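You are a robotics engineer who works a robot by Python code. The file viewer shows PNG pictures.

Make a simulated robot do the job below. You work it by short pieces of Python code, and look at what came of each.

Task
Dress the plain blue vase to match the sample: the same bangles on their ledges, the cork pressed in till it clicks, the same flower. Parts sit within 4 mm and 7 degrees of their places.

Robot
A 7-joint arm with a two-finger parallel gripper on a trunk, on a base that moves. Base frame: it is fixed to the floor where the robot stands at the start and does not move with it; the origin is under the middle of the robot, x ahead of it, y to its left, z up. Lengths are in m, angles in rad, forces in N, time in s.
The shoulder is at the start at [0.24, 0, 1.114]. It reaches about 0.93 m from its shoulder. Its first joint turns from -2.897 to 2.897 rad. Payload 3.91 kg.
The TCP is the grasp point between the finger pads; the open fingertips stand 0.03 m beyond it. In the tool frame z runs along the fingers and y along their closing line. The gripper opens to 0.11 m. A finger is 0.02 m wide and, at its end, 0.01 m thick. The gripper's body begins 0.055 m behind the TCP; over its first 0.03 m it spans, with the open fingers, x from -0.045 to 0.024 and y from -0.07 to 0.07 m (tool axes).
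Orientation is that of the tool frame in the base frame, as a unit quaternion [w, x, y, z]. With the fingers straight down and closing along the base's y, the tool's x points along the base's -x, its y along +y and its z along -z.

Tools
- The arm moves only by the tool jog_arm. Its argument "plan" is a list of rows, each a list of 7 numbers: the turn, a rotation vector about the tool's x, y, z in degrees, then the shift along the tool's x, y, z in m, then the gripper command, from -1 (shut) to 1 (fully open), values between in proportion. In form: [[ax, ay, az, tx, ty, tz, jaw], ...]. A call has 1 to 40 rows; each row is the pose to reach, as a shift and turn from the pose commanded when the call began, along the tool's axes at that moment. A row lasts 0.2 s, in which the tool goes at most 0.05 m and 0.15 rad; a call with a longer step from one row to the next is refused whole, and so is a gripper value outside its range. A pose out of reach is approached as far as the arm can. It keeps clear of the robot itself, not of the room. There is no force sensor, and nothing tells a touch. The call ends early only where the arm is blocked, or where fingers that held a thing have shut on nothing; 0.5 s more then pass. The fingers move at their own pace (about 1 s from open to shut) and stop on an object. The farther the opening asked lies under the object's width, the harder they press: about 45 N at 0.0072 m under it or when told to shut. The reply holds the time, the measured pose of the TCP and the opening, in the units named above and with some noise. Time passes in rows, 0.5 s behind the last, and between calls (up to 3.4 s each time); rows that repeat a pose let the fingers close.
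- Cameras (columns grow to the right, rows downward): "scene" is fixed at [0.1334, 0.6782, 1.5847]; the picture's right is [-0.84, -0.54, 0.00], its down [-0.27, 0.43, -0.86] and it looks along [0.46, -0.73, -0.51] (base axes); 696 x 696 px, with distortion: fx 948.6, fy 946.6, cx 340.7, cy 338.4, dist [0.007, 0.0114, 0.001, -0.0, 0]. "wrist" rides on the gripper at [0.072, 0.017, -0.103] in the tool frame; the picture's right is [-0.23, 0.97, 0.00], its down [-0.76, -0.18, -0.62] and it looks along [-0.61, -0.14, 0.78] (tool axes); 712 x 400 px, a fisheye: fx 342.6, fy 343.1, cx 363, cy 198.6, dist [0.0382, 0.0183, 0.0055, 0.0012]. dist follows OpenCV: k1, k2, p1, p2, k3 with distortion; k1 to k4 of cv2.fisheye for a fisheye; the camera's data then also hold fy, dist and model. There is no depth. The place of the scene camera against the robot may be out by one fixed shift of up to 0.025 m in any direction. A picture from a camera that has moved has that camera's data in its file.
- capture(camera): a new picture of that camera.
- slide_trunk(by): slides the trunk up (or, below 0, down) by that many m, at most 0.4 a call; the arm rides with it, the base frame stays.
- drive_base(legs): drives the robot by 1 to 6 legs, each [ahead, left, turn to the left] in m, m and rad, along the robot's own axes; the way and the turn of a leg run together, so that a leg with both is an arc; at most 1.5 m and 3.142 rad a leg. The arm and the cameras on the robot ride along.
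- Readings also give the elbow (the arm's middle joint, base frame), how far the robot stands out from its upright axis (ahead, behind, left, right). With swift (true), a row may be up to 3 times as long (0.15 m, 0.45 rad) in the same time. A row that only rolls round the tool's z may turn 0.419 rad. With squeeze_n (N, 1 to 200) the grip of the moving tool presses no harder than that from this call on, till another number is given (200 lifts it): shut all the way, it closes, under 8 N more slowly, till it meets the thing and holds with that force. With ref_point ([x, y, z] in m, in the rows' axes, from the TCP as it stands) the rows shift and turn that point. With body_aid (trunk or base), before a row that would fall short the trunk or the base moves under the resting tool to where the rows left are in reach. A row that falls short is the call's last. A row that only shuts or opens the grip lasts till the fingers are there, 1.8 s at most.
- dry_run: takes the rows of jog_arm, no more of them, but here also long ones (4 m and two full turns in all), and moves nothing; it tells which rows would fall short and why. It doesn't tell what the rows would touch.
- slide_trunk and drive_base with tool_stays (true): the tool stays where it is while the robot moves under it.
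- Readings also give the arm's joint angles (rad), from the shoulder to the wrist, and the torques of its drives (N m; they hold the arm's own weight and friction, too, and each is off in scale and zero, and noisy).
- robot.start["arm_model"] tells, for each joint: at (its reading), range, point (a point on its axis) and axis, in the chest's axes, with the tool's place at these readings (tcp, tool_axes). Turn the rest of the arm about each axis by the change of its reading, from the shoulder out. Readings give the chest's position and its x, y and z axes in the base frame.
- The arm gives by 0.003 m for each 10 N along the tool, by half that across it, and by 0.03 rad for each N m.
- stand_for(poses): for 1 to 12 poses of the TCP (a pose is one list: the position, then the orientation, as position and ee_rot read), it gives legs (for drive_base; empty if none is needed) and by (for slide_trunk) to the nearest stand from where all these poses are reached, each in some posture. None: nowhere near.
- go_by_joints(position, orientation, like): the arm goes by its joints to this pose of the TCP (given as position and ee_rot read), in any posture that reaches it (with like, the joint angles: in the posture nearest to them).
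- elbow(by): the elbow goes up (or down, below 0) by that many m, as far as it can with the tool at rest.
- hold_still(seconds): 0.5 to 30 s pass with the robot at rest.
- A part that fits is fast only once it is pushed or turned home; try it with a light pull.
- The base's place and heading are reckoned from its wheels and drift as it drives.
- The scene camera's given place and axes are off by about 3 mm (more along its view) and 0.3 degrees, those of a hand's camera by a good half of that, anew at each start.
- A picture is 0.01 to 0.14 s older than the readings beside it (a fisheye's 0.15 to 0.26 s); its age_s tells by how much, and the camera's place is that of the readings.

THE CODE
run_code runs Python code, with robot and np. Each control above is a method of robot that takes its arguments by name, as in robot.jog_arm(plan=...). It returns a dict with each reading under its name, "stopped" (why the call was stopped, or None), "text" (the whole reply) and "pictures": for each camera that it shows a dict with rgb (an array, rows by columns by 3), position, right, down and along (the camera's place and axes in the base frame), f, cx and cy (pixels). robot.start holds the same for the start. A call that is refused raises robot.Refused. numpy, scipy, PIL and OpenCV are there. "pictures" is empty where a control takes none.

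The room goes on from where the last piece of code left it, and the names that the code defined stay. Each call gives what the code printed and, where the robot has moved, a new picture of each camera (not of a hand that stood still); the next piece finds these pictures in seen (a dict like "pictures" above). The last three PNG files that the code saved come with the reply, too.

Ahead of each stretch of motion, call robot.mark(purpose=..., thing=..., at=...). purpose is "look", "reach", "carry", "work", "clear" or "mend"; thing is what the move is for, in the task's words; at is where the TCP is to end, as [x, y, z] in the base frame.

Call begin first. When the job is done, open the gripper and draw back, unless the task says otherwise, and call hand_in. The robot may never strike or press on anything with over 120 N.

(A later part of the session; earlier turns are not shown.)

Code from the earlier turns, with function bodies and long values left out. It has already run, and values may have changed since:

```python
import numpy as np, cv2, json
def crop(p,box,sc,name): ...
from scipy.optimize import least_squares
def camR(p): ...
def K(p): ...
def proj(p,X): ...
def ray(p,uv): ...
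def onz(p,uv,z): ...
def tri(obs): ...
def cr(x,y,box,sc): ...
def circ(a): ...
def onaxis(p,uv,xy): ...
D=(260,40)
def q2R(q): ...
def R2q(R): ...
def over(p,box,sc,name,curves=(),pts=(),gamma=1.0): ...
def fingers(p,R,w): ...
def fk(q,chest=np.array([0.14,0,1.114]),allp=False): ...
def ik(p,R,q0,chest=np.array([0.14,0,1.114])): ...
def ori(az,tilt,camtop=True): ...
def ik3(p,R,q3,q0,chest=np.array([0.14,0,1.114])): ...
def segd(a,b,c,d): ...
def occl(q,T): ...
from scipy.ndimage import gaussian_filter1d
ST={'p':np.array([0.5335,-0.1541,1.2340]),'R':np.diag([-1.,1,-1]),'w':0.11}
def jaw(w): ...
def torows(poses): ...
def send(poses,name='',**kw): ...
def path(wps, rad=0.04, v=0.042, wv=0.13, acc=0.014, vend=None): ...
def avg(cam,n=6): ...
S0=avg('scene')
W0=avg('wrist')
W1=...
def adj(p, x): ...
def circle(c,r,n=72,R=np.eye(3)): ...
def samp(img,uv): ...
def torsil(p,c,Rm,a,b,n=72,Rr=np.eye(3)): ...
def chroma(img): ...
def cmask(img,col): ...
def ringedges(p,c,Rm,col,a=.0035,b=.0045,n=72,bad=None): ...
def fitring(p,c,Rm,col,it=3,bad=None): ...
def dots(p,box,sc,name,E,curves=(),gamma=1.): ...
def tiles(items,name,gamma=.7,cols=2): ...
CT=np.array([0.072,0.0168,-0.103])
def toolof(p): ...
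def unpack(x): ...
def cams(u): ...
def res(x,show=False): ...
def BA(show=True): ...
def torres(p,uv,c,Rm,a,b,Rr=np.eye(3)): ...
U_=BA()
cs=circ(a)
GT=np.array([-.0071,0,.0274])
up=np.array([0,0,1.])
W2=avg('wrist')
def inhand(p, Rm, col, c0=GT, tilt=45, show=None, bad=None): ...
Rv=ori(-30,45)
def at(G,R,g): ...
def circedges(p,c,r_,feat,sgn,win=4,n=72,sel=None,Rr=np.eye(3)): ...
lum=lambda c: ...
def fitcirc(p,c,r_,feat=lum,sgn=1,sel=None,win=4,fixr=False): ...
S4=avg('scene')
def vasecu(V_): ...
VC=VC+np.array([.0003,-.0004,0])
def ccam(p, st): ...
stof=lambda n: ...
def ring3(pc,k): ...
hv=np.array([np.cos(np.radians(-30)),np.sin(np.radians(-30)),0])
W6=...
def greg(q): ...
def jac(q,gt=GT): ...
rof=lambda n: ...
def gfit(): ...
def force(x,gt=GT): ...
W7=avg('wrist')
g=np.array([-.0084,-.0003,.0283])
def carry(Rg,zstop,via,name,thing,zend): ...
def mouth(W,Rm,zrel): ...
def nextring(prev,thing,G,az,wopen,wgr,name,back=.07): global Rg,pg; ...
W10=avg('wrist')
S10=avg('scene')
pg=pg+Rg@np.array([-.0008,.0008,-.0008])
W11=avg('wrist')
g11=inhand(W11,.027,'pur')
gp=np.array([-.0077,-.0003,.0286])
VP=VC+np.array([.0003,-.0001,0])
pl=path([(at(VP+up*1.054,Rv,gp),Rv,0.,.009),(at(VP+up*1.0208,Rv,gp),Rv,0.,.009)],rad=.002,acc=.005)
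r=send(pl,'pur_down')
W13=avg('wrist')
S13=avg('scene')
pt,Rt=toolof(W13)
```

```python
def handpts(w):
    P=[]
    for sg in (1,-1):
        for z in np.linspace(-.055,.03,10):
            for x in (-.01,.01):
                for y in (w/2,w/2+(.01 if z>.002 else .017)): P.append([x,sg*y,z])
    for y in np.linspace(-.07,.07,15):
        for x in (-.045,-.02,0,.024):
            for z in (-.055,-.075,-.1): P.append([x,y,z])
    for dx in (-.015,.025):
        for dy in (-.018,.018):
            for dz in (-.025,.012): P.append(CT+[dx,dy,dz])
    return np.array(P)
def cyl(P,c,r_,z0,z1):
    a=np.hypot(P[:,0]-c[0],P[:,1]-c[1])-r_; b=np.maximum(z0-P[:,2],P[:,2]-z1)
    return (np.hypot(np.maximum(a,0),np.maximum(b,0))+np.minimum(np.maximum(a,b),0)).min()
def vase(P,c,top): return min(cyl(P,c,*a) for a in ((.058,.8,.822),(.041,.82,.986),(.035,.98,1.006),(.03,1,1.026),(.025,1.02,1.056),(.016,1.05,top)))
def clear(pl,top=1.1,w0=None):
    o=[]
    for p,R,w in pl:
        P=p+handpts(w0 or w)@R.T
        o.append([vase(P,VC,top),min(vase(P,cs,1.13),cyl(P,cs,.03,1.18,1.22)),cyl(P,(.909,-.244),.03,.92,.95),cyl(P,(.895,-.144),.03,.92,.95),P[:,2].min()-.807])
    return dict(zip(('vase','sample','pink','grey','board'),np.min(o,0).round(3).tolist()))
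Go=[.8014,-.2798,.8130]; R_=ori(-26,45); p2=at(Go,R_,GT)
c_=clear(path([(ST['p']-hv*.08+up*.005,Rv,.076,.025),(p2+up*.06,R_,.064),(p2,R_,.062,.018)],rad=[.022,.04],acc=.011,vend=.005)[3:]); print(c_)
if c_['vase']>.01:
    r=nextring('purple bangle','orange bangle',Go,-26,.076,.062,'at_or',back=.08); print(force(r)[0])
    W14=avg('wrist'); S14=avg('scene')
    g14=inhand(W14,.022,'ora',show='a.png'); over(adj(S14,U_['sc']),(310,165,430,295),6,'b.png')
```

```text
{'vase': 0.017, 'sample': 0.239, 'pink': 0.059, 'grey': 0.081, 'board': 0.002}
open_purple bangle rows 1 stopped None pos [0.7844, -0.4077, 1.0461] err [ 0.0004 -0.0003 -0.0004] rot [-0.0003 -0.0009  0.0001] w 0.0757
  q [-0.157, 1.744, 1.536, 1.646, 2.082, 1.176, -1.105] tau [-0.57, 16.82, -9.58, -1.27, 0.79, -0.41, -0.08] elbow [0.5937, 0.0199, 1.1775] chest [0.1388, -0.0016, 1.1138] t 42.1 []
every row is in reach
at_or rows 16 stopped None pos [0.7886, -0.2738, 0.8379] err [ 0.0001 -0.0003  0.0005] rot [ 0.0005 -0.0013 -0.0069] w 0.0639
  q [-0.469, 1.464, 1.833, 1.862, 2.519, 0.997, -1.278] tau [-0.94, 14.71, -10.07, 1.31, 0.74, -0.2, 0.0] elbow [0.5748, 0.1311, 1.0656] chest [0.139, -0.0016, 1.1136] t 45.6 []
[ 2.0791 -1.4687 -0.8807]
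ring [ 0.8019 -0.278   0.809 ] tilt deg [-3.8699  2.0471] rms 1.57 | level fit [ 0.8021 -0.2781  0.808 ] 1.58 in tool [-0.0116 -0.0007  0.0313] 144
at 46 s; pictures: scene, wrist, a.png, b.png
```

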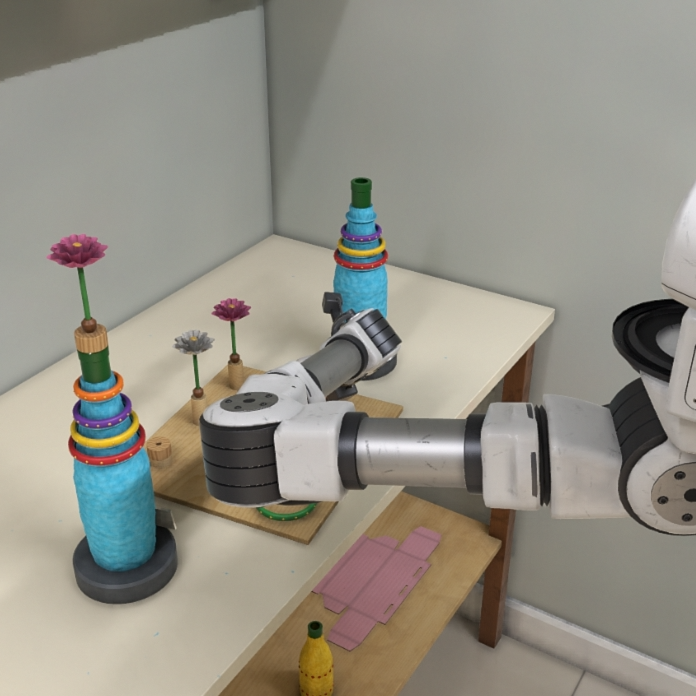

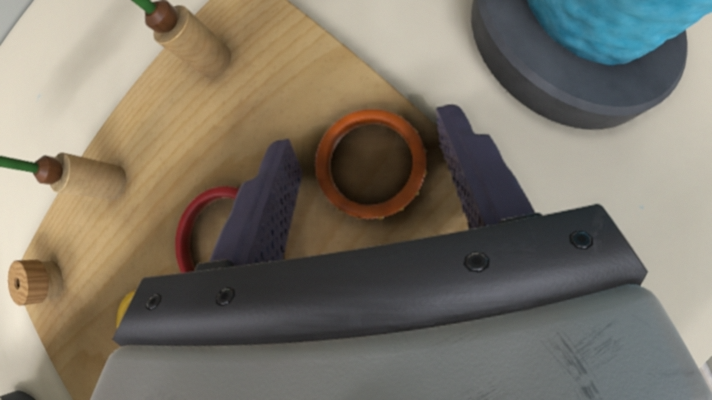

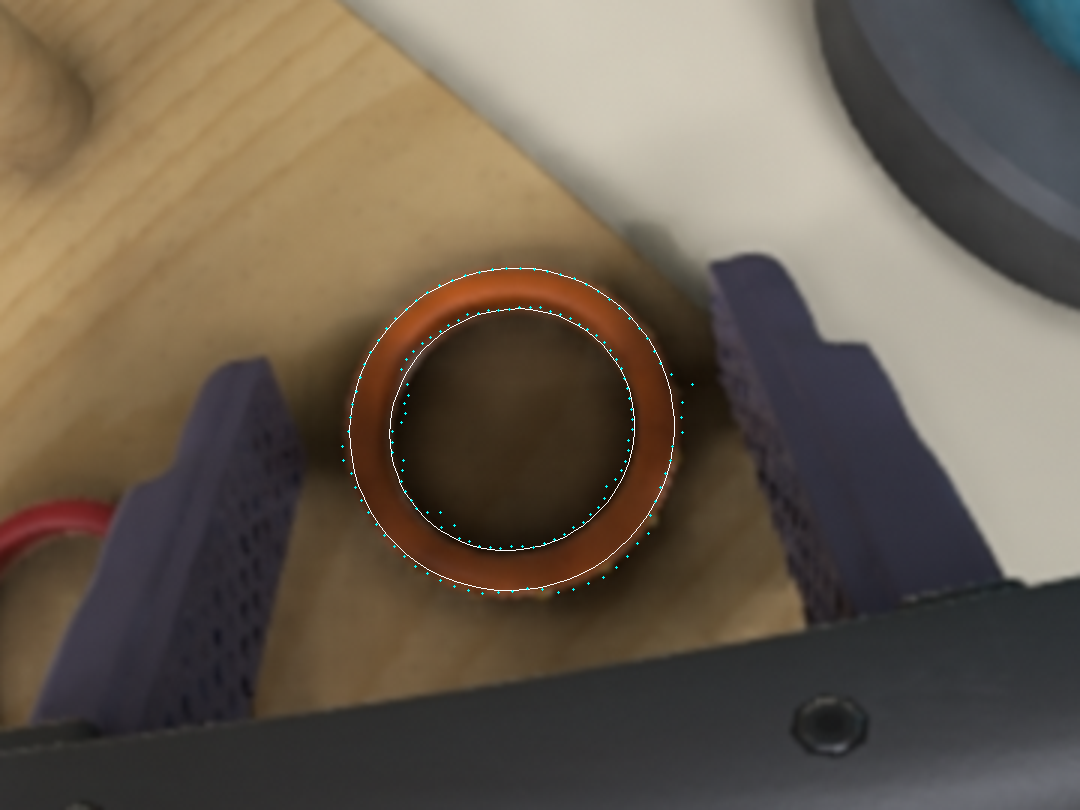

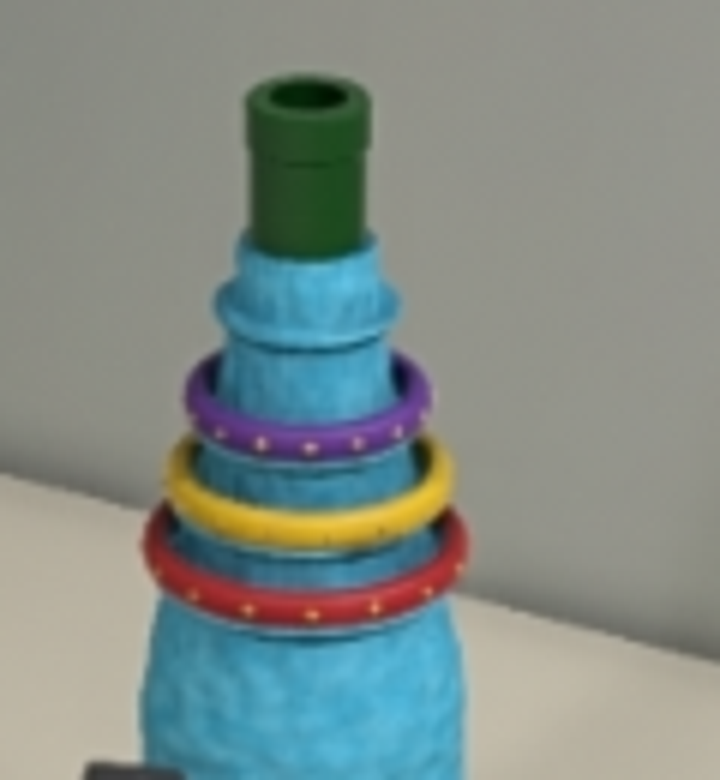

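```python
def silfit(W,Rm,feat,g0,show=None):
    pc=adj(W,U_['he']); pt,Rt=toolof(W); c=pt+Rt@g0
    for it in range(3):
        E=[]
        for X,sg in zip(torsil(pc,c,Rm,.003,.004),(-1,1)):
            u=proj(pc,X[:-1]); uc=proj(pc,c)[0]
            for k in range(len(u)):
                nn=(u[k]-uc)/np.linalg.norm(u[k]-uc); t=np.arange(-3.5,3.51,.1); uv=u[k]+t[:,None]*nn
                gr=sg*gaussian_filter1d(feat(samp(W['rgb'],uv)),7,order=1,mode='nearest'); j=gr.argmax()
                if 3<j<len(t)-4: E.append(uv[j])
        E=np.array(E)
        r2=least_squares(lambda y:torres(pc,E,y[:3],Rm,.003,.004)-y[3],np.r_[c,0],loss='soft_l1',x_scale=[.001,.001,.001,.3],f_scale=.3); c=r2.x[:3]
    print('in tool',Rt.T@(c-pt),'bias',r2.x[3].round(2),'rms',r2.fun.std().round(2))
    if show: dots(pc,(280,70,470,260),4,show,E)
    return Rt.T@(c-pt)
red=lambda c:c[...,0]
silfit(W2,.037,red,g); silfit(W7,.032,red,g); g14=silfit(W14,.022,red,g,'a.png')
```

```text
in tool [-0.0097 -0.0002  0.03  ] bias -0.18 rms 1.34
in tool [-0.0084 -0.0001  0.0285] bias 0.26 rms 1.21
in tool [-0.0107 -0.0003  0.0292] bias 0.45 rms 1.22
at 46 s; pictures: a.png
```

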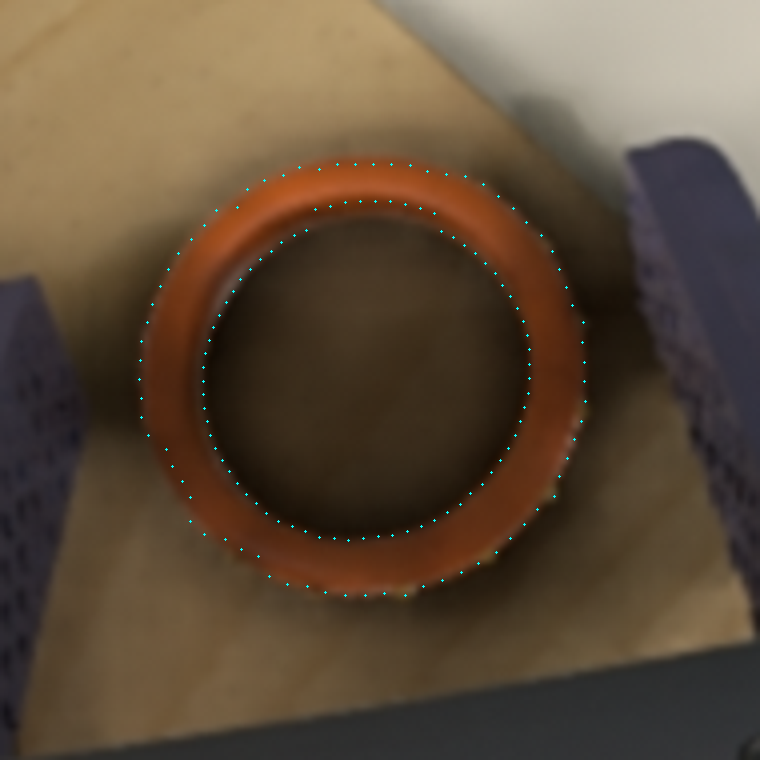

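```python
pg=pg+Rg@np.array([-.0011,0,.0003])
r=send([(pg,Rg,0.),(pg,Rg,0.)],'grasp_or'); W15=avg('wrist'); g15=silfit(W15,.022,red,g); print(force(r)[0])
Rm_=ori(-29,45); via=[.785,-.305,1.135]
c_=clear(path([(ST['p']+up*.07,Rg,0.,.03),(at(via,Rm_,g),Rm_,0.),(at(VC+up*1.14,Rv,g),Rv,0.,.03)],rad=[.035,.06],acc=.012),w0=.05); print(c_)
if .046<r['grip_width']<.052 and np.linalg.norm(g15-g)<.003 and c_['vase']>.01:
    r=carry(Rg,1.064,via,'or_mid','orange bangle',1.051); W16=avg('wrist'); print(force(r)[0]); mouth(W16,.022,1.0985-1.064)
```

```text
grasp_or rows 2 stopped None pos [0.788, -0.2746, 0.8377] err [ 0.     -0.0013  0.0013] rot [-0.001  -0.0021  0.0017] w 0.0545
  q [-0.471, 1.459, 1.831, 1.866, 2.531, 1.004, -1.29] tau [-0.9, 14.12, -8.28, 1.16, 0.32, 0.05, 0.1] elbow [0.5743, 0.1335, 1.0643] chest [0.1388, -0.0016, 1.1136] t 46.5 []
in tool [-0.0088 -0.0001  0.0284] bias 0.53 rms 1.15
[ 2.2465 -1.9197  1.8247]
{'vase': 0.037, 'sample': 0.24, 'pink': 0.054, 'grey': 0.082, 'board': 0.008}
at 47 s; pictures: scene, wrist
```

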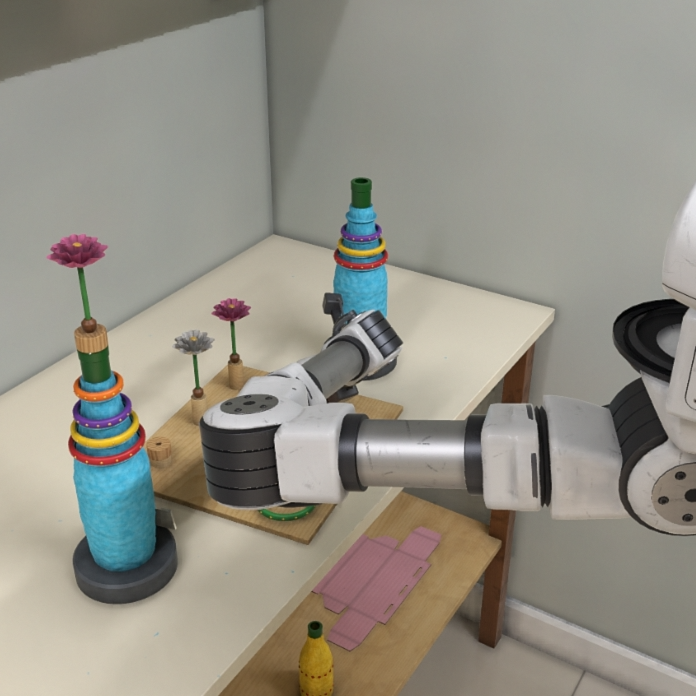

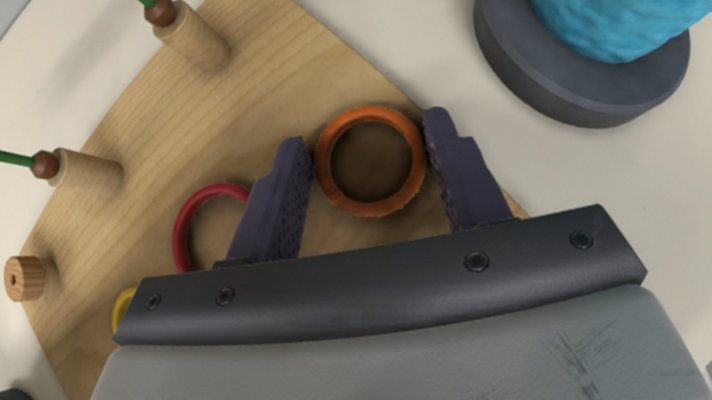

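```python
r=send([(pg,Rg,0.)],'grasp_or2'); W15b=avg('wrist'); g15=silfit(W15b,.022,red,g); print(force(r)[0])
if .046<r['grip_width']<.051 and np.linalg.norm(g15-g)<.003:
    r=carry(Rg,1.064,via,'or_mid','orange bangle',1.051); W16=avg('wrist'); print(force(r)[0]); mouth(W16,.022,1.0985-1.064)
```

```text
grasp_or2 rows 1 stopped None pos [0.7878, -0.2745, 0.8378] err [-0.0002 -0.0012  0.0014] rot [ 0.0026 -0.0029  0.0032] w 0.0489
  q [-0.469, 1.459, 1.831, 1.866, 2.529, 1.007, -1.29] tau [-0.25, 14.11, -8.3, 0.96, 0.28, -0.03, -0.04] elbow [0.57, 0.1304, 1.0644] chest [0.1387, -0.0015, 1.1136] t 47.4 []
in tool [-0.0088 -0.0001  0.0284] bias 0.55 rms 1.23
[ 1.0627 -0.4381  2.62  ]
every row is in reach
or_mid rows 20 stopped None pos [0.785, -0.4086, 1.0907] err [ 0.0007 -0.0009  0.0007] rot [-0.0013 -0.0006 -0.0024] w 0.0489
  q [-0.157, 1.836, 1.515, 1.611, 1.972, 1.175, -1.068] tau [-0.2, 17.11, -9.92, -2.16, 0.71, -0.47, -0.04] elbow [0.5879, 0.0191, 1.2121] chest [0.1389, -0.0016, 1.1134] t 51.7 []
[ 0.3225 -0.0065 -0.2508]
[-0.0015  0.0001  0.0335] [0.0161 0.0004] [0.0004 0.     0.0335] [0.0096 0.0003]
[-0.0018  0.0001  0.0345] [0.016  0.0004] [0.     0.0001 0.0345] [0.0095 0.0003]
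[-0.0021  0.0002  0.0355] [0.0159 0.0004] [-0.0003  0.0001  0.0355] [0.0094 0.0003]
at 52 s; pictures: scene, wrist, a.png
```

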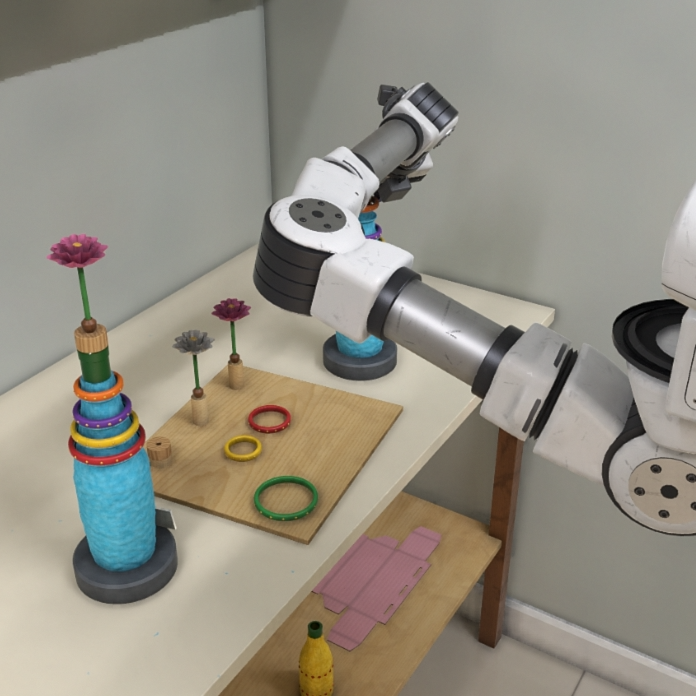

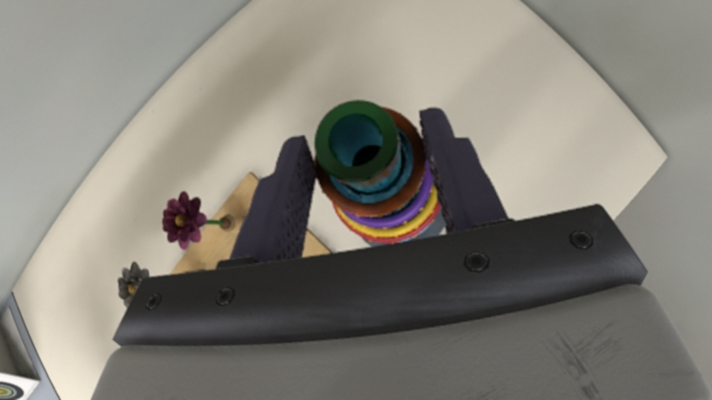

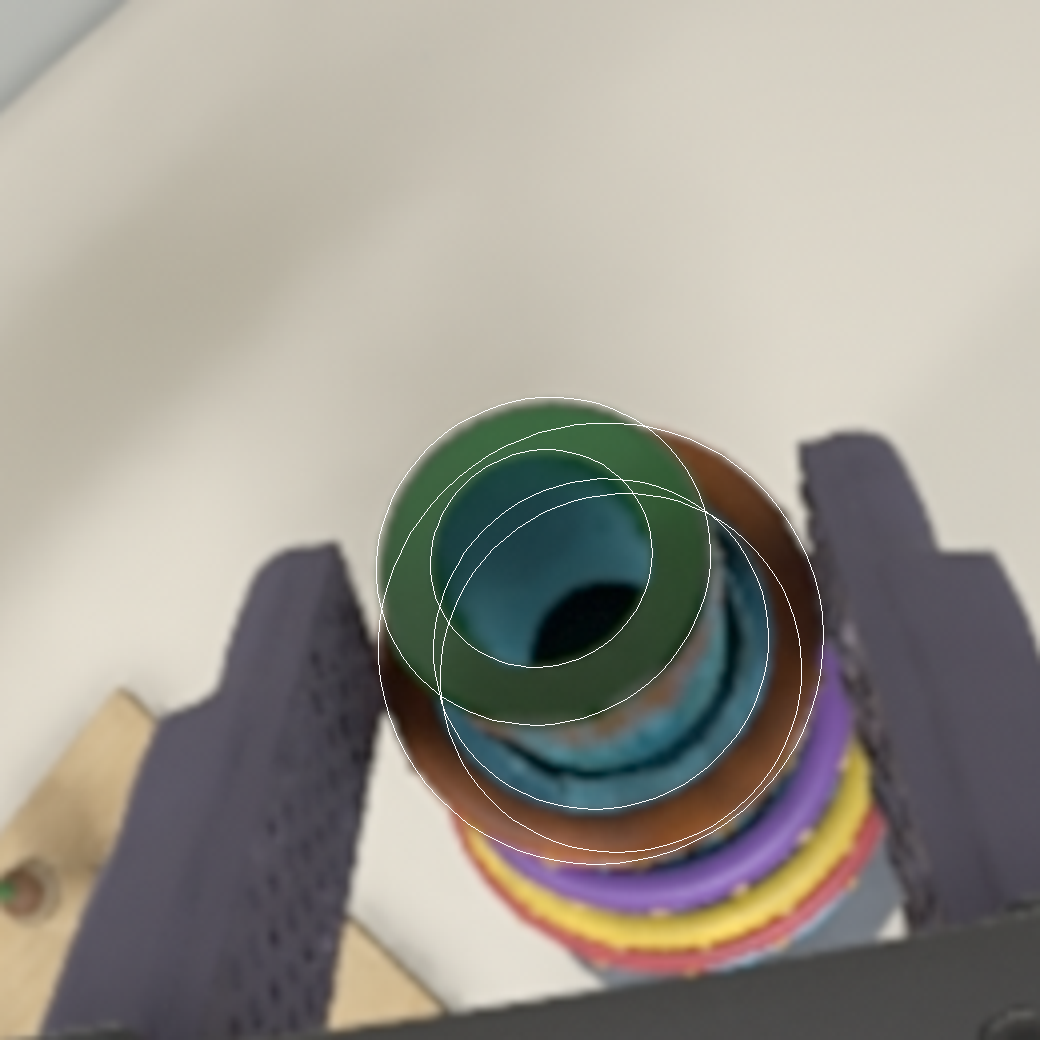

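```python
pl=path([(at(VC+up*1.0505,Rv,g),Rv,0.,.008)],acc=.005)
r=send(pl,'or_down'); print(force(r)[0]); W17=avg('wrist'); S17=avg('scene')
tiles([(W1,(100,42,165,107),8),(W2,(45,20,110,85),8),(W14,(0,250,65,315),8),(W10,(278,0,343,65),8)],'a.png',gamma=.9)
tiles([(S0,(140,430,180,470),13),(S4,(215,345,255,395),10),(W14,(130,0,240,85),5),(W6,(0,35,100,115),5)],'b.png',gamma=.9)
```

```text
or_down rows 4 stopped None pos [0.7844, -0.4086, 1.0771] err [ 0.0001 -0.0009  0.0006] rot [-0.0018 -0.0024 -0.0022] w 0.0489
  q [-0.157, 1.819, 1.532, 1.623, 1.998, 1.162, -1.086] tau [-0.11, 16.1, -9.57, -1.88, 0.53, -0.48, -0.11] elbow [0.588, 0.0215, 1.2052] chest [0.1388, -0.0016, 1.1134] t 53.0 []
[0.1062 0.5262 1.3392]
at 53 s; pictures: scene, wrist, a.png, b.png
```

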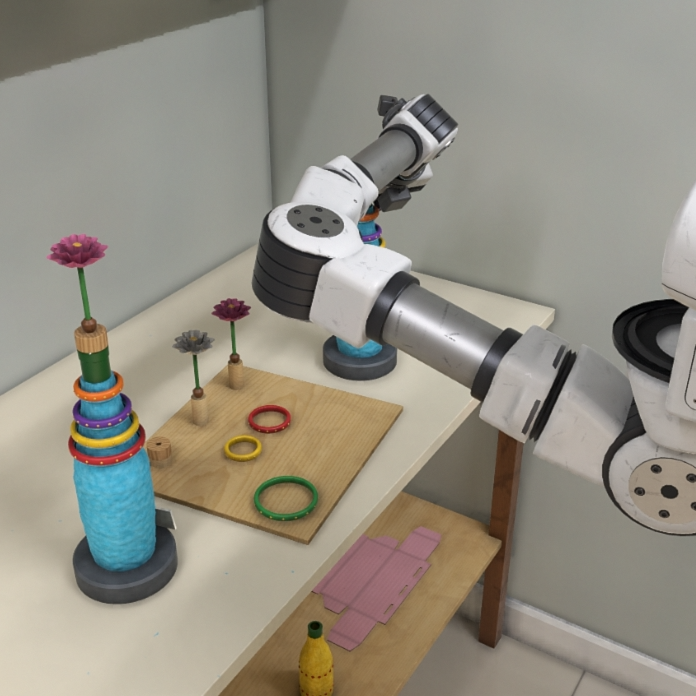

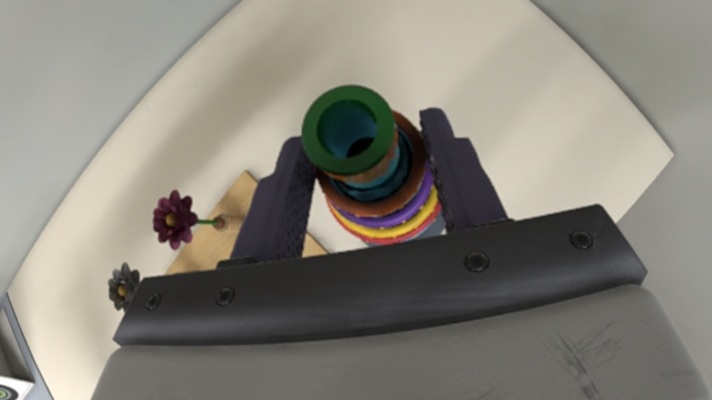

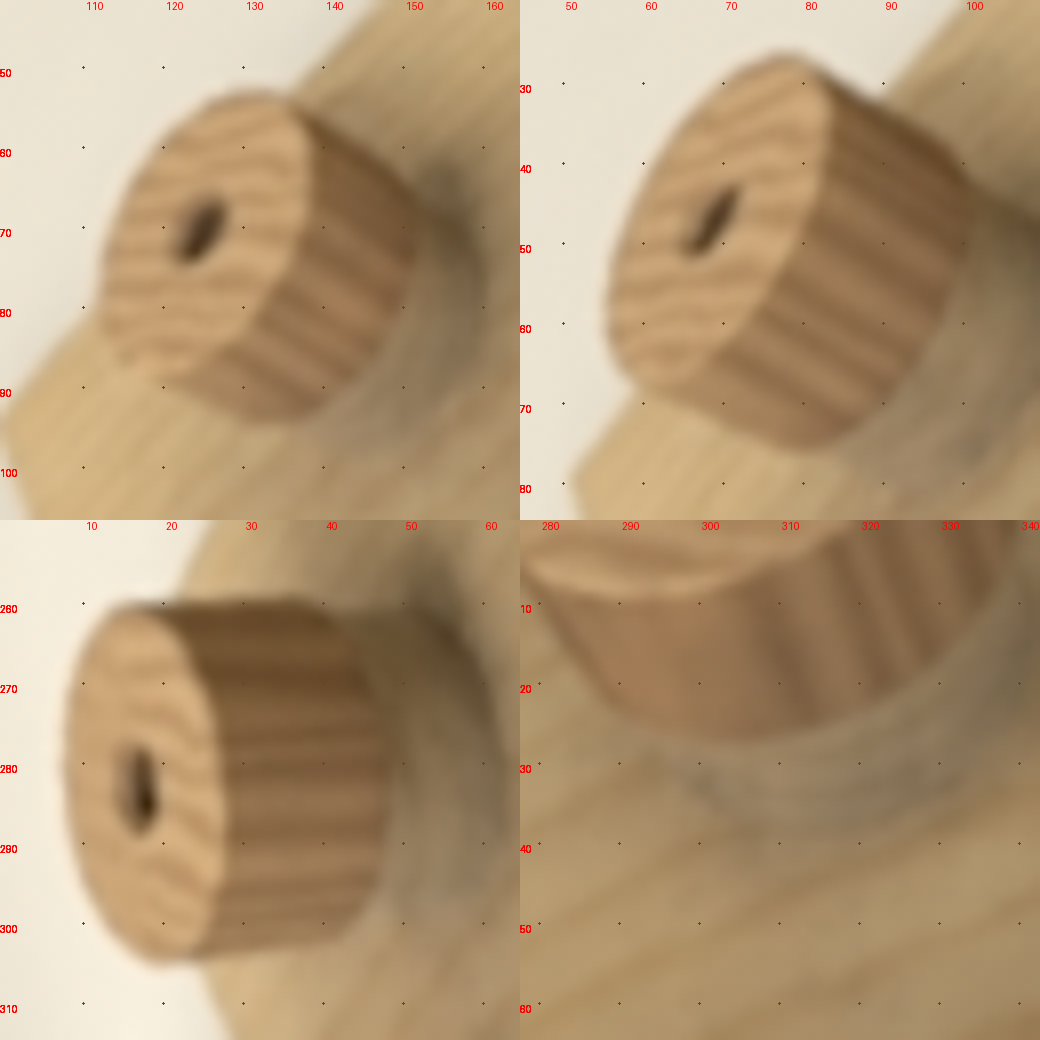

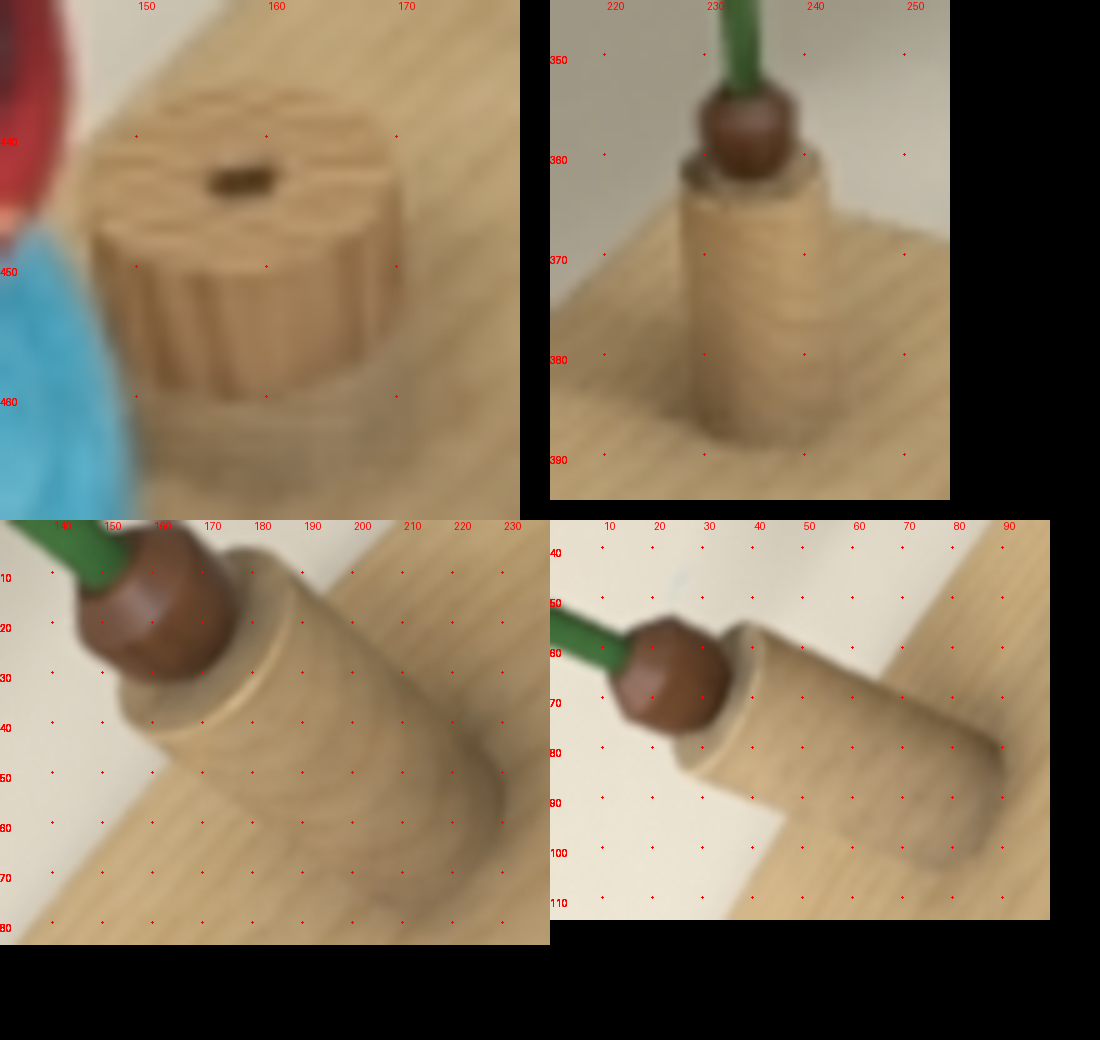

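```python
SC=adj(S0,U_['sc']); he=lambda W:adj(W,U_['he'])
print('cork',tri([(he(W1),(124.3,70.3)),(he(W2),(68.4,47.5)),(he(W14),(16.6,283.3)),(SC,(158.1,443.2)),(he(W0),cr(803,609,D,4))]))
print('cork cmd',tri([(ccam(W1,stof('pre_red')),(124.3,70.3)),(ccam(W14,stof('at_or')),(16.6,283.3)),(SC,(158.1,443.2))]))
print('bead',tri([(he(W14),(160.7,15.5)),(he(W6),(23.8,65.8)),(SC,(234.3,357.3))]))
CK=tri([(he(W1),(124.3,70.3)),(he(W2),(68.4,47.5)),(he(W14),(16.6,283.3)),(SC,(158.1,443.2))])[0]
over(he(W14),(0,245,80,320),10,'a.png',[circle(CK-up*d,.0156) for d in (0,.016,.028)])
def armclear(q):
    p,R,P,_=fk(q,allp=True); o=[]; t=np.linspace(0,1,30)[:,None]; d=(P[5]-P[4])/np.linalg.norm(P[5]-P[4])
    for a,b,r_ in ((P[3],P[4]+d*.04,.055),(P[4],P[5],.03),(P[5]-d*.07,P[5],.047),(P[5],p-R[:,2]*.1,.042)):
        X=a+(b-a)*t; o.append(min(vase(X,cs,1.13),cyl(X,cs,.03,1.18,1.22),cyl(X,cs,.004,1.1,1.2))-r_)
    return round(min(o),3)
qn=np.array(r['joint angles'])
for tl in (10,15,20):
  for az in (-20,-30):
    R_=ori(az,tl); gc=np.array([-.004,0,.021]); p2=at(CK-up*.008,R_,gc)
    print(tl,az,clear([(p2+up*d,R_,.05) for d in (0,.02,.04,.06)]))
    for q3 in (1.0,1.6,2.0,2.3,2.5):
        q,e=ik3(p2,R_,q3,qn); print('    ',q.round(2),round(e,3),fk(q,allp=True)[2][3].round(2),armclear(q))
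    R_=ori(-33,tl)
    for q3 in (1.0,1.6,2.0):
        q,e=ik3(at(VC+up*1.14,R_,gc),R_,q3,qn); print('   v',q.round(2),round(e,3),fk(q,allp=True)[2][3].round(2),np.array(occl(q,VC+up*1.1)))
```

```text
cork (array([ 0.8802, -0.0451,  0.8361]), [0.0003, 0.0007, 0.0003, 0.0008, 0.0014])
cork cmd (array([ 0.8804, -0.0446,  0.8353]), [0.0004, 0.0012, 0.0009])
bead (array([ 0.8621, -0.2096,  0.8845]), [0.0434, 0.0415, 0.015])
10 -20 {'vase': 0.264, 'sample': 0.057, 'pink': 0.104, 'grey': 0.008, 'board': 0.011}
     [-0.49  1.05  1.    1.32  2.29  1.74 -0.19] 0.0 [0.54 0.13 0.95] 0.018
     [-0.61  1.46  1.6   1.32  1.73  1.35 -0.37] 0.0 [0.55 0.18 1.07] 0.015
     [-0.54  1.76  2.    1.32  1.33  1.05 -0.36] 0.0 [0.56 0.16 1.17] 0.022
     [-0.42  1.93  2.3   1.32  1.    0.86 -0.26] 0.0 [0.57 0.12 1.22] 0.02
     [-0.32  2.02  2.5   1.32  0.77  0.76 -0.15] 0.0 [0.57 0.09 1.24] 0.029
   v [ 0.35  1.77  1.    0.65  1.99  1.91 -0.37] 0.0 [ 0.56 -0.15  1.2 ] [0.072 0.059 0.109]
   v [ 0.29  1.96  1.6   0.65  1.37  1.7  -0.39] 0.0 [ 0.55 -0.13  1.25] [0.065 0.065 0.109]
   v [ 0.33  2.09  2.    0.65  0.99  1.58 -0.34] 0.0 [ 0.53 -0.13  1.28] [0.087 0.087 0.109]
10 -30 {'vase': 0.264, 'sample': 0.064, 'pink': 0.101, 'grey': 0.019, 'board': 0.011}
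     [-0.5   1.06  1.    1.31  2.26  1.73 -0.02] 0.0 [0.54 0.13 0.95] 0.016
     [-0.61  1.46  1.6   1.31  1.7   1.34 -0.18] 0.0 [0.55 0.18 1.07] 0.014
     [-0.55  1.76  2.    1.31  1.29  1.04 -0.16] 0.0 [0.56 0.16 1.17] 0.02
     [-0.43  1.93  2.3   1.31  0.96  0.86 -0.05] 0.0 [0.56 0.12 1.22] 0.018
     [-0.33  2.01  2.5   1.31  0.72  0.77  0.07] 0.0 [0.57 0.09 1.24] 0.025
   v [ 0.35  1.77  1.    0.65  1.99  1.91 -0.37] 0.0 [ 0.56 -0.15  1.2 ] [0.072 0.059 0.109]
   v [ 0.29  1.96  1.6   0.65  1.37  1.7  -0.39] 0.0 [ 0.55 -0.13  1.25] [0.065 0.065 0.109]
   v [ 0.33  2.09  2.    0.65  0.99  1.58 -0.34] 0.0 [ 0.53 -0.13  1.28] [0.087 0.087 0.109]
15 -20 {'vase': 0.265, 'sample': 0.049, 'pink': 0.109, 'grey': 0.014, 'board': 0.011}
     [-0.54  1.    1.    1.41  2.33  1.69 -0.2 ] 0.0 [0.53 0.14 0.94] 0.029
     [-0.67  1.45  1.6   1.41  1.79  1.28 -0.42] 0.0 [0.54 0.19 1.07] 0.022
     [-0.59  1.77  2.    1.41  1.4   0.95 -0.43] 0.0 [0.55 0.17 1.17] 0.03
     [-0.46  1.96  2.3   1.41  1.07  0.74 -0.33] 0.0 [0.56 0.13 1.23] 0.025
     [-0.36  2.05  2.5   1.41  0.82  0.63 -0.21] 0.0 [0.56 0.1  1.25] 0.032
   v [ 0.26  1.72  1.    0.85  1.98  1.86 -0.46] 0.0 [ 0.57 -0.12  1.19] [0.063 0.036 0.106]
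   v [ 0.19  1.99  1.6   0.85  1.36  1.59 -0.48] 0.0 [ 0.56 -0.1   1.26] [0.041 0.041 0.106]
   v [ 0.23  2.15  2.    0.85  0.97  1.43 -0.42] 0.0 [ 0.53 -0.1   1.3 ] [0.077 0.077 0.106]
15 -30 {'vase': 0.267, 'sample': 0.055, 'pink': 0.106, 'grey': 0.019, 'board': 0.011}
     [-0.55  1.01  1.    1.39  2.28  1.68 -0.02] 0.0 [0.53 0.14 0.94] 0.023
     [-0.67  1.45  1.6   1.39  1.74  1.26 -0.21] 0.0 [0.54 0.19 1.07] 0.015
     [-0.6   1.77  2.    1.39  1.34  0.94 -0.2 ] 0.0 [0.55 0.17 1.17] 0.024
     [-0.47  1.95  2.3   1.39  1.    0.74 -0.08] 0.0 [0.56 0.13 1.23] 0.022
     [-0.37  2.04  2.5   1.39  0.74  0.64  0.05] 0.0 [0.56 0.1  1.25] 0.028
   v [ 0.26  1.72  1.    0.85  1.98  1.86 -0.46] 0.0 [ 0.57 -0.12  1.19] [0.063 0.036 0.106]
   v [ 0.19  1.99  1.6   0.85  1.36  1.59 -0.48] 0.0 [ 0.56 -0.1   1.26] [0.041 0.041 0.106]
   v [ 0.23  2.15  2.    0.85  0.97  1.43 -0.42] 0.0 [ 0.53 -0.1   1.3 ] [0.077 0.077 0.106]
20 -20 {'vase': 0.266, 'sample': 0.042, 'pink': 0.113, 'grey': 0.021, 'board': 0.011}
     [-0.58  0.95  1.    1.49  2.37  1.64 -0.2 ] 0.0 [0.51 0.14 0.92] 0.025
     [-0.72  1.43  1.6   1.49  1.87  1.22 -0.46] 0.0 [0.53 0.21 1.06] 0.018
     [-0.64  1.78  2.    1.49  1.49  0.86 -0.5 ] 0.0 [0.54 0.19 1.17] 0.026
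     [-0.5   1.98  2.3   1.49  1.17  0.63 -0.42] 0.0 [0.55 0.14 1.23] 0.031
     [-0.39  2.07  2.5   1.49  0.91  0.51 -0.29] 0.0 [0.55 0.1  1.26] 0.037
   v [ 0.2   1.69  1.    1.    1.99  1.82 -0.52] 0.0 [ 0.58 -0.1   1.18] [0.068 0.023 0.103]
   v [ 0.11  2.01  1.6   1.    1.37  1.48 -0.56] 0.0 [ 0.56 -0.07  1.27] [0.024 0.024 0.103]
   v [ 0.15  2.16  1.91  0.99  1.06  1.34 -0.49] 0.009 [ 0.54 -0.08  1.31] [0.064 0.064 0.103]
20 -30 {'vase': 0.269, 'sample': 0.046, 'pink': 0.112, 'grey': 0.023, 'board': 0.011}
     [-0.59  0.97  1.    1.47  2.3   1.62 -0.02] 0.0 [0.51 0.15 0.93] 0.015
     [-0.73  1.43  1.6   1.47  1.79  1.19 -0.24] 0.0 [0.53 0.21 1.06] 0.008
     [-0.65  1.77  2.    1.47  1.4   0.84 -0.25] 0.0 [0.54 0.19 1.17] 0.015
     [-0.51  1.97  2.3   1.47  1.05  0.62 -0.13] 0.0 [0.55 0.14 1.23] 0.028
     [-0.4   2.06  2.5   1.47  0.76  0.51  0.03] 0.0 [0.55 0.11 1.26] 0.032
   v [ 0.2   1.69  1.    1.    1.99  1.82 -0.52] 0.0 [ 0.58 -0.1   1.18] [0.068 0.023 0.103]
   v [ 0.11  2.01  1.6   1.    1.37  1.48 -0.56] 0.0 [ 0.56 -0.07  1.27] [0.024 0.024 0.103]
   v [ 0.15  2.16  1.91  0.99  1.06  1.34 -0.49] 0.009 [ 0.54 -0.08  1.31] [0.064 0.064 0.103]
at 53 s; pictures: a.png
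```

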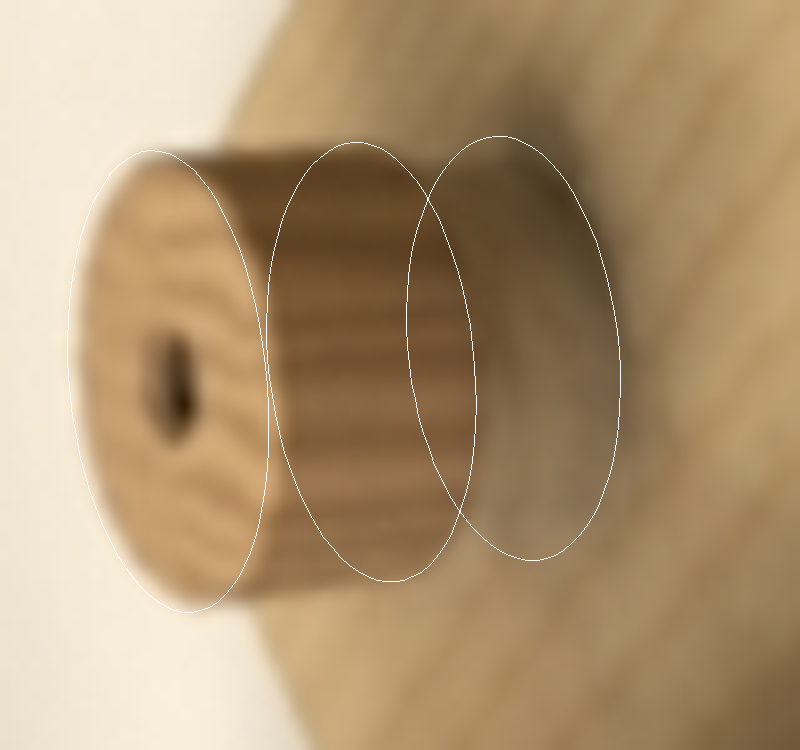

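```python
print('pink bead',tri([(he(W14),(160.7,15.5)),(SC,(234.3,357.3))]), 'grey',tri([(he(W6),(23.8,65.8)),(SC,cr(349,646,(140,285),6))]))
_hp=handpts
def handpts(w):
    P=_hp(w); m=(P[:,2]<=-.055)&(np.abs(P[:,1])>.061); 
    if w<.085: P[m,1]=np.sign(P[m,1])*.061
    return P
def sim(pl,q):
    o=[]
    for p,R,w in pl:
        q,e=ik(p,R,q); o.append((armclear(q),e))
    return q,np.min(o,0)[0],np.max(o,0)[1]
CK=np.array([.8803,-.0449,.8353])
for tl,az in ((18,-12),(20,-8),(20,-12),(22,-5),(15,-12)):
    Rc=ori(az,tl); upt=Rc.T@up
    # cork top centre in the tool: lower pad corner 2 mm over the head's foot
    gc=np.array([-.002,0,.03]); gc=gc+upt*(.0135-(gc-np.array([-.01,0,.03]))@upt)
    p2=at(CK,Rc,gc); Rh=ori(-16,28)
    pl=path([(ST['p']-hv*.06+up*.005,Rv,.066,.025),(at([.795,-.10,.945],Rh,gc),Rh,.055),(p2+up*.04,Rc,.046,.03),(p2,Rc,.046,.015)],rad=[.02,.07,.02],acc=.011,vend=.005)
    q,c_,e=sim(pl,qn); print(tl,az,gc,len(pl),clear(pl[3:]),q.round(2),c_,round(e,4),fk(q,allp=True)[2][3])
```

```text
pink bead (array([ 0.9086, -0.2431,  0.8562]), [0.0007, 0.0007]) grey (array([ 0.8947, -0.1434,  0.8567]), [0.0004, 0.0004])
18 -12 [0.0014 0.     0.0195] 21 {'vase': 0.029, 'sample': 0.05, 'pink': 0.1, 'grey': 0.019, 'board': 0.015} [-0.69  1.56  1.73  1.5   1.76  1.16 -0.65] 0.03 0.0 [0.5398 0.2021 1.1049]
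20 -8 [ 0.0017 -0.      0.0199] 21 {'vase': 0.029, 'sample': 0.052, 'pink': 0.101, 'grey': 0.018, 'board': 0.015} [-0.7   1.56  1.74  1.53  1.81  1.14 -0.77] 0.034 0.0 [0.5379 0.205  1.106 ]
20 -12 [0.0017 0.     0.0199] 21 {'vase': 0.029, 'sample': 0.049, 'pink': 0.101, 'grey': 0.021, 'board': 0.015} [-0.71  1.56  1.73  1.53  1.79  1.13 -0.68] 0.029 0.0 [0.536  0.2076 1.1045]
22 -5 [ 0.0019 -0.      0.0203] 21 {'vase': 0.029, 'sample': 0.055, 'pink': 0.101, 'grey': 0.018, 'board': 0.015} [-0.71  1.57  1.75  1.57  1.87  1.13 -0.86] 0.038 0.0 [0.5361 0.2076 1.1066]
15 -12 [0.001 0.    0.019] 21 {'vase': 0.029, 'sample': 0.053, 'pink': 0.1, 'grey': 0.016, 'board': 0.015} [-0.66  1.56  1.72  1.44  1.71  1.2  -0.61] 0.029 0.0 [0.5456 0.1933 1.1052]
at 53 s; pictures: none, as the robot has not moved
```

```python
Rc=ori(-8,20); upt=Rc.T@up
gc=np.array([-.002,0,.03]); gc=gc+upt*(.0135-(gc-np.array([-.01,0,.03]))@upt)
pg=at(CK,Rc,gc); Rh=ori(-14,28); p_=ST['p'].copy()
robot.mark(purpose='clear',thing='orange bangle',at=[float(x) for x in p_])
r=send([(p_,Rv,.066)],'open_or')
pl=path([(p_-hv*.06+up*.005,Rv,.066,.025),(at([.795,-.10,.945],Rh,gc),Rh,.055),(pg+up*.04,Rc,.046,.03),(pg,Rc,.046,.015)],rad=[.02,.07,.02],acc=.011,vend=.005)
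t=robot.dry_run(plan=torows(pl))['text']; print(t)
if 'every row' in t and r['grip_width']>.062:
    robot.mark(purpose='reach',thing='cork',at=[float(x) for x in pg])
    r=send(pl,'at_cork'); print(force(r,gc)[0]); W18=avg('wrist'); S18=avg('scene')
    pt,Rt=toolof(W18); G_=pt+Rt@gc
    over(he(W18),(290,80,450,240),6,'a.png',[circle(G_,.0155),circle(G_,.0035),circle(G_-up*.0155,.0155)],gamma=.7); over(adj(S18,U_['sc']),(310,165,430,295),6,'b.png')
```

```text
open_or rows 1 stopped None pos [0.7843, -0.4086, 1.077] err [-0.     -0.0009  0.0005] rot [-0.0013 -0.0006 -0.0024] w 0.0661
  q [-0.157, 1.819, 1.532, 1.623, 1.998, 1.162, -1.086] tau [-0.09, 16.81, -9.92, -2.05, 0.61, -0.37, -0.01] elbow [0.588, 0.0215, 1.2052] chest [0.1389, -0.0016, 1.1134] t 53.7 []
every row is in reach
at_cork rows 21 stopped None pos [0.8724, -0.0445, 0.8517] err [ 0.0004 -0.0008 -0.0017] rot [-0.0044 -0.0014  0.0026] w 0.0451
  q [-0.698, 1.567, 1.742, 1.531, 1.81, 1.138, -0.77] tau [-0.78, 17.98, -9.72, -0.29, 0.31, -0.3, -0.08] elbow [0.5387, 0.2031, 1.1048] chest [0.1389, -0.0016, 1.1135] t 58.3 []
[ 1.1832 -0.5724 -0.6168]
at 58 s; pictures: scene, wrist, a.png, b.png
```

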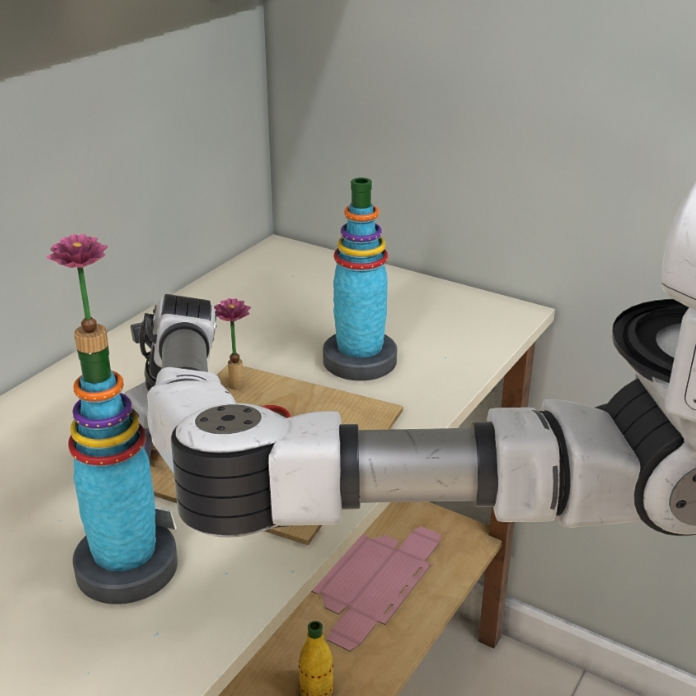

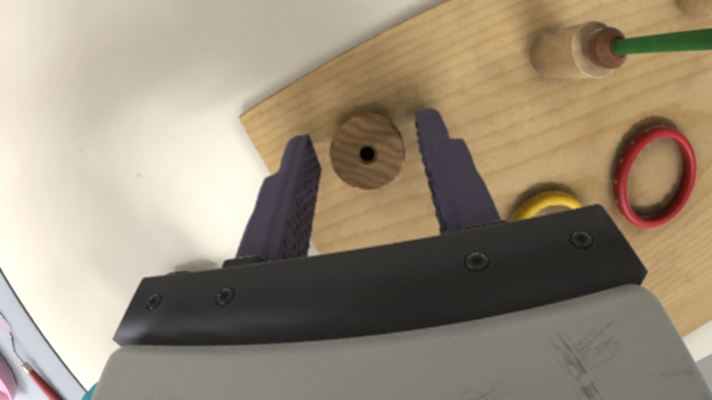

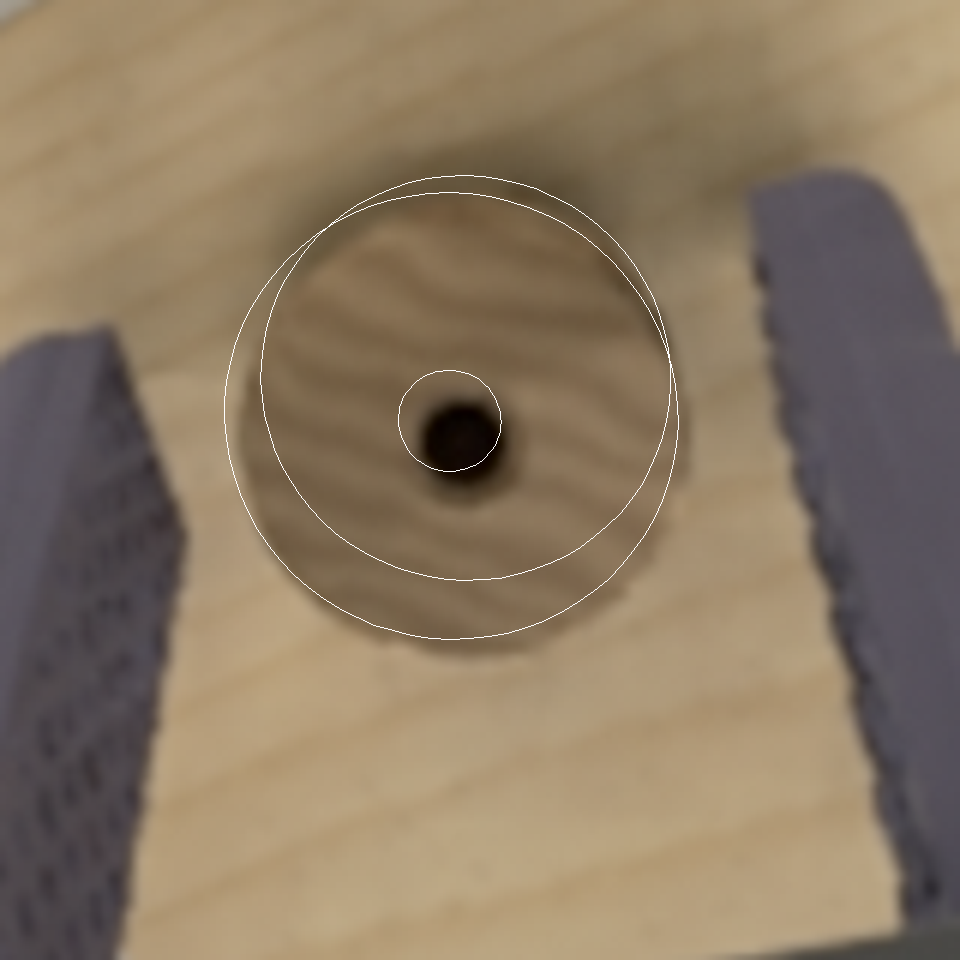

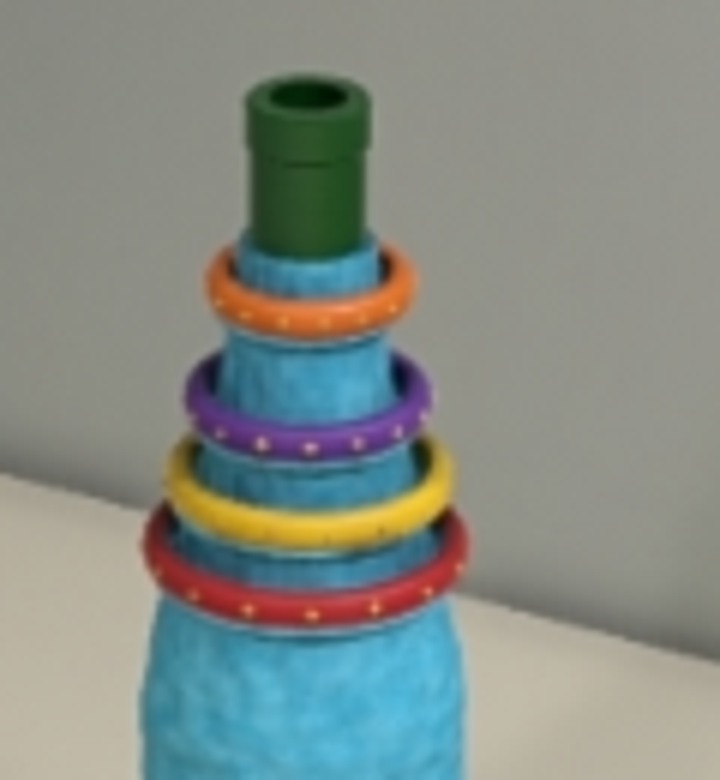

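```python
pg=pg+Rc@np.array([0,.001,0])
r=send([(pg,Rc,.046),(pg,Rc,0.)],'grasp_cork',squeeze_n=45); print(force(r,gc)[0]); W19=avg('wrist')
def corkfit(W,g0,name=None):
    pt,Rt=toolof(W); G_=pt+Rt@g0; pc=he(W)
    co=fitcirc(pc,G_,.0155,lambda c:c[...,1],0,win=5,sel=lambda d,u:d@Rt[:,0]<-.002 and abs(d@Rt[:,1])<.014)
    ch=fitcirc(pc,G_,.003,lum,1,win=5)
    print('outer',Rt.T@(co[0]-pt),np.round(co[1:3],5),'hole',Rt.T@(ch[0]-pt),np.round(ch[1:3],5))
    if name: dots(pc,(290,80,450,240),6,name,np.vstack([co[3],ch[3]]),[circle(co[0],co[1])],gamma=.7)
    return Rt.T@(co[0]-pt),Rt.T@(ch[0]-pt)
corkfit(W19,gc+np.array([-.0013,0,-.0005]),'a.png')
```

```text
grasp_cork rows 2 stopped None pos [0.8711, -0.0453, 0.853] err [-0.0008 -0.0006 -0.0004] rot [-0.0024 -0.0015  0.003 ] w 0.0287
  q [-0.698, 1.569, 1.742, 1.536, 1.812, 1.138, -0.773] tau [-0.12, 18.05, -9.79, -0.38, 0.22, -0.25, -0.06] elbow [0.5354, 0.205, 1.108] chest [0.1389, -0.0016, 1.1135] t 59.5 []
[ 0.5348  0.1382 -0.4562]
outer [ 0.0008 -0.0003  0.0195] [0.0156 0.0001] hole [ 0.     -0.0001  0.0193] [0.0037 0.0003]
at 60 s; pictures: scene, wrist, a.png
```

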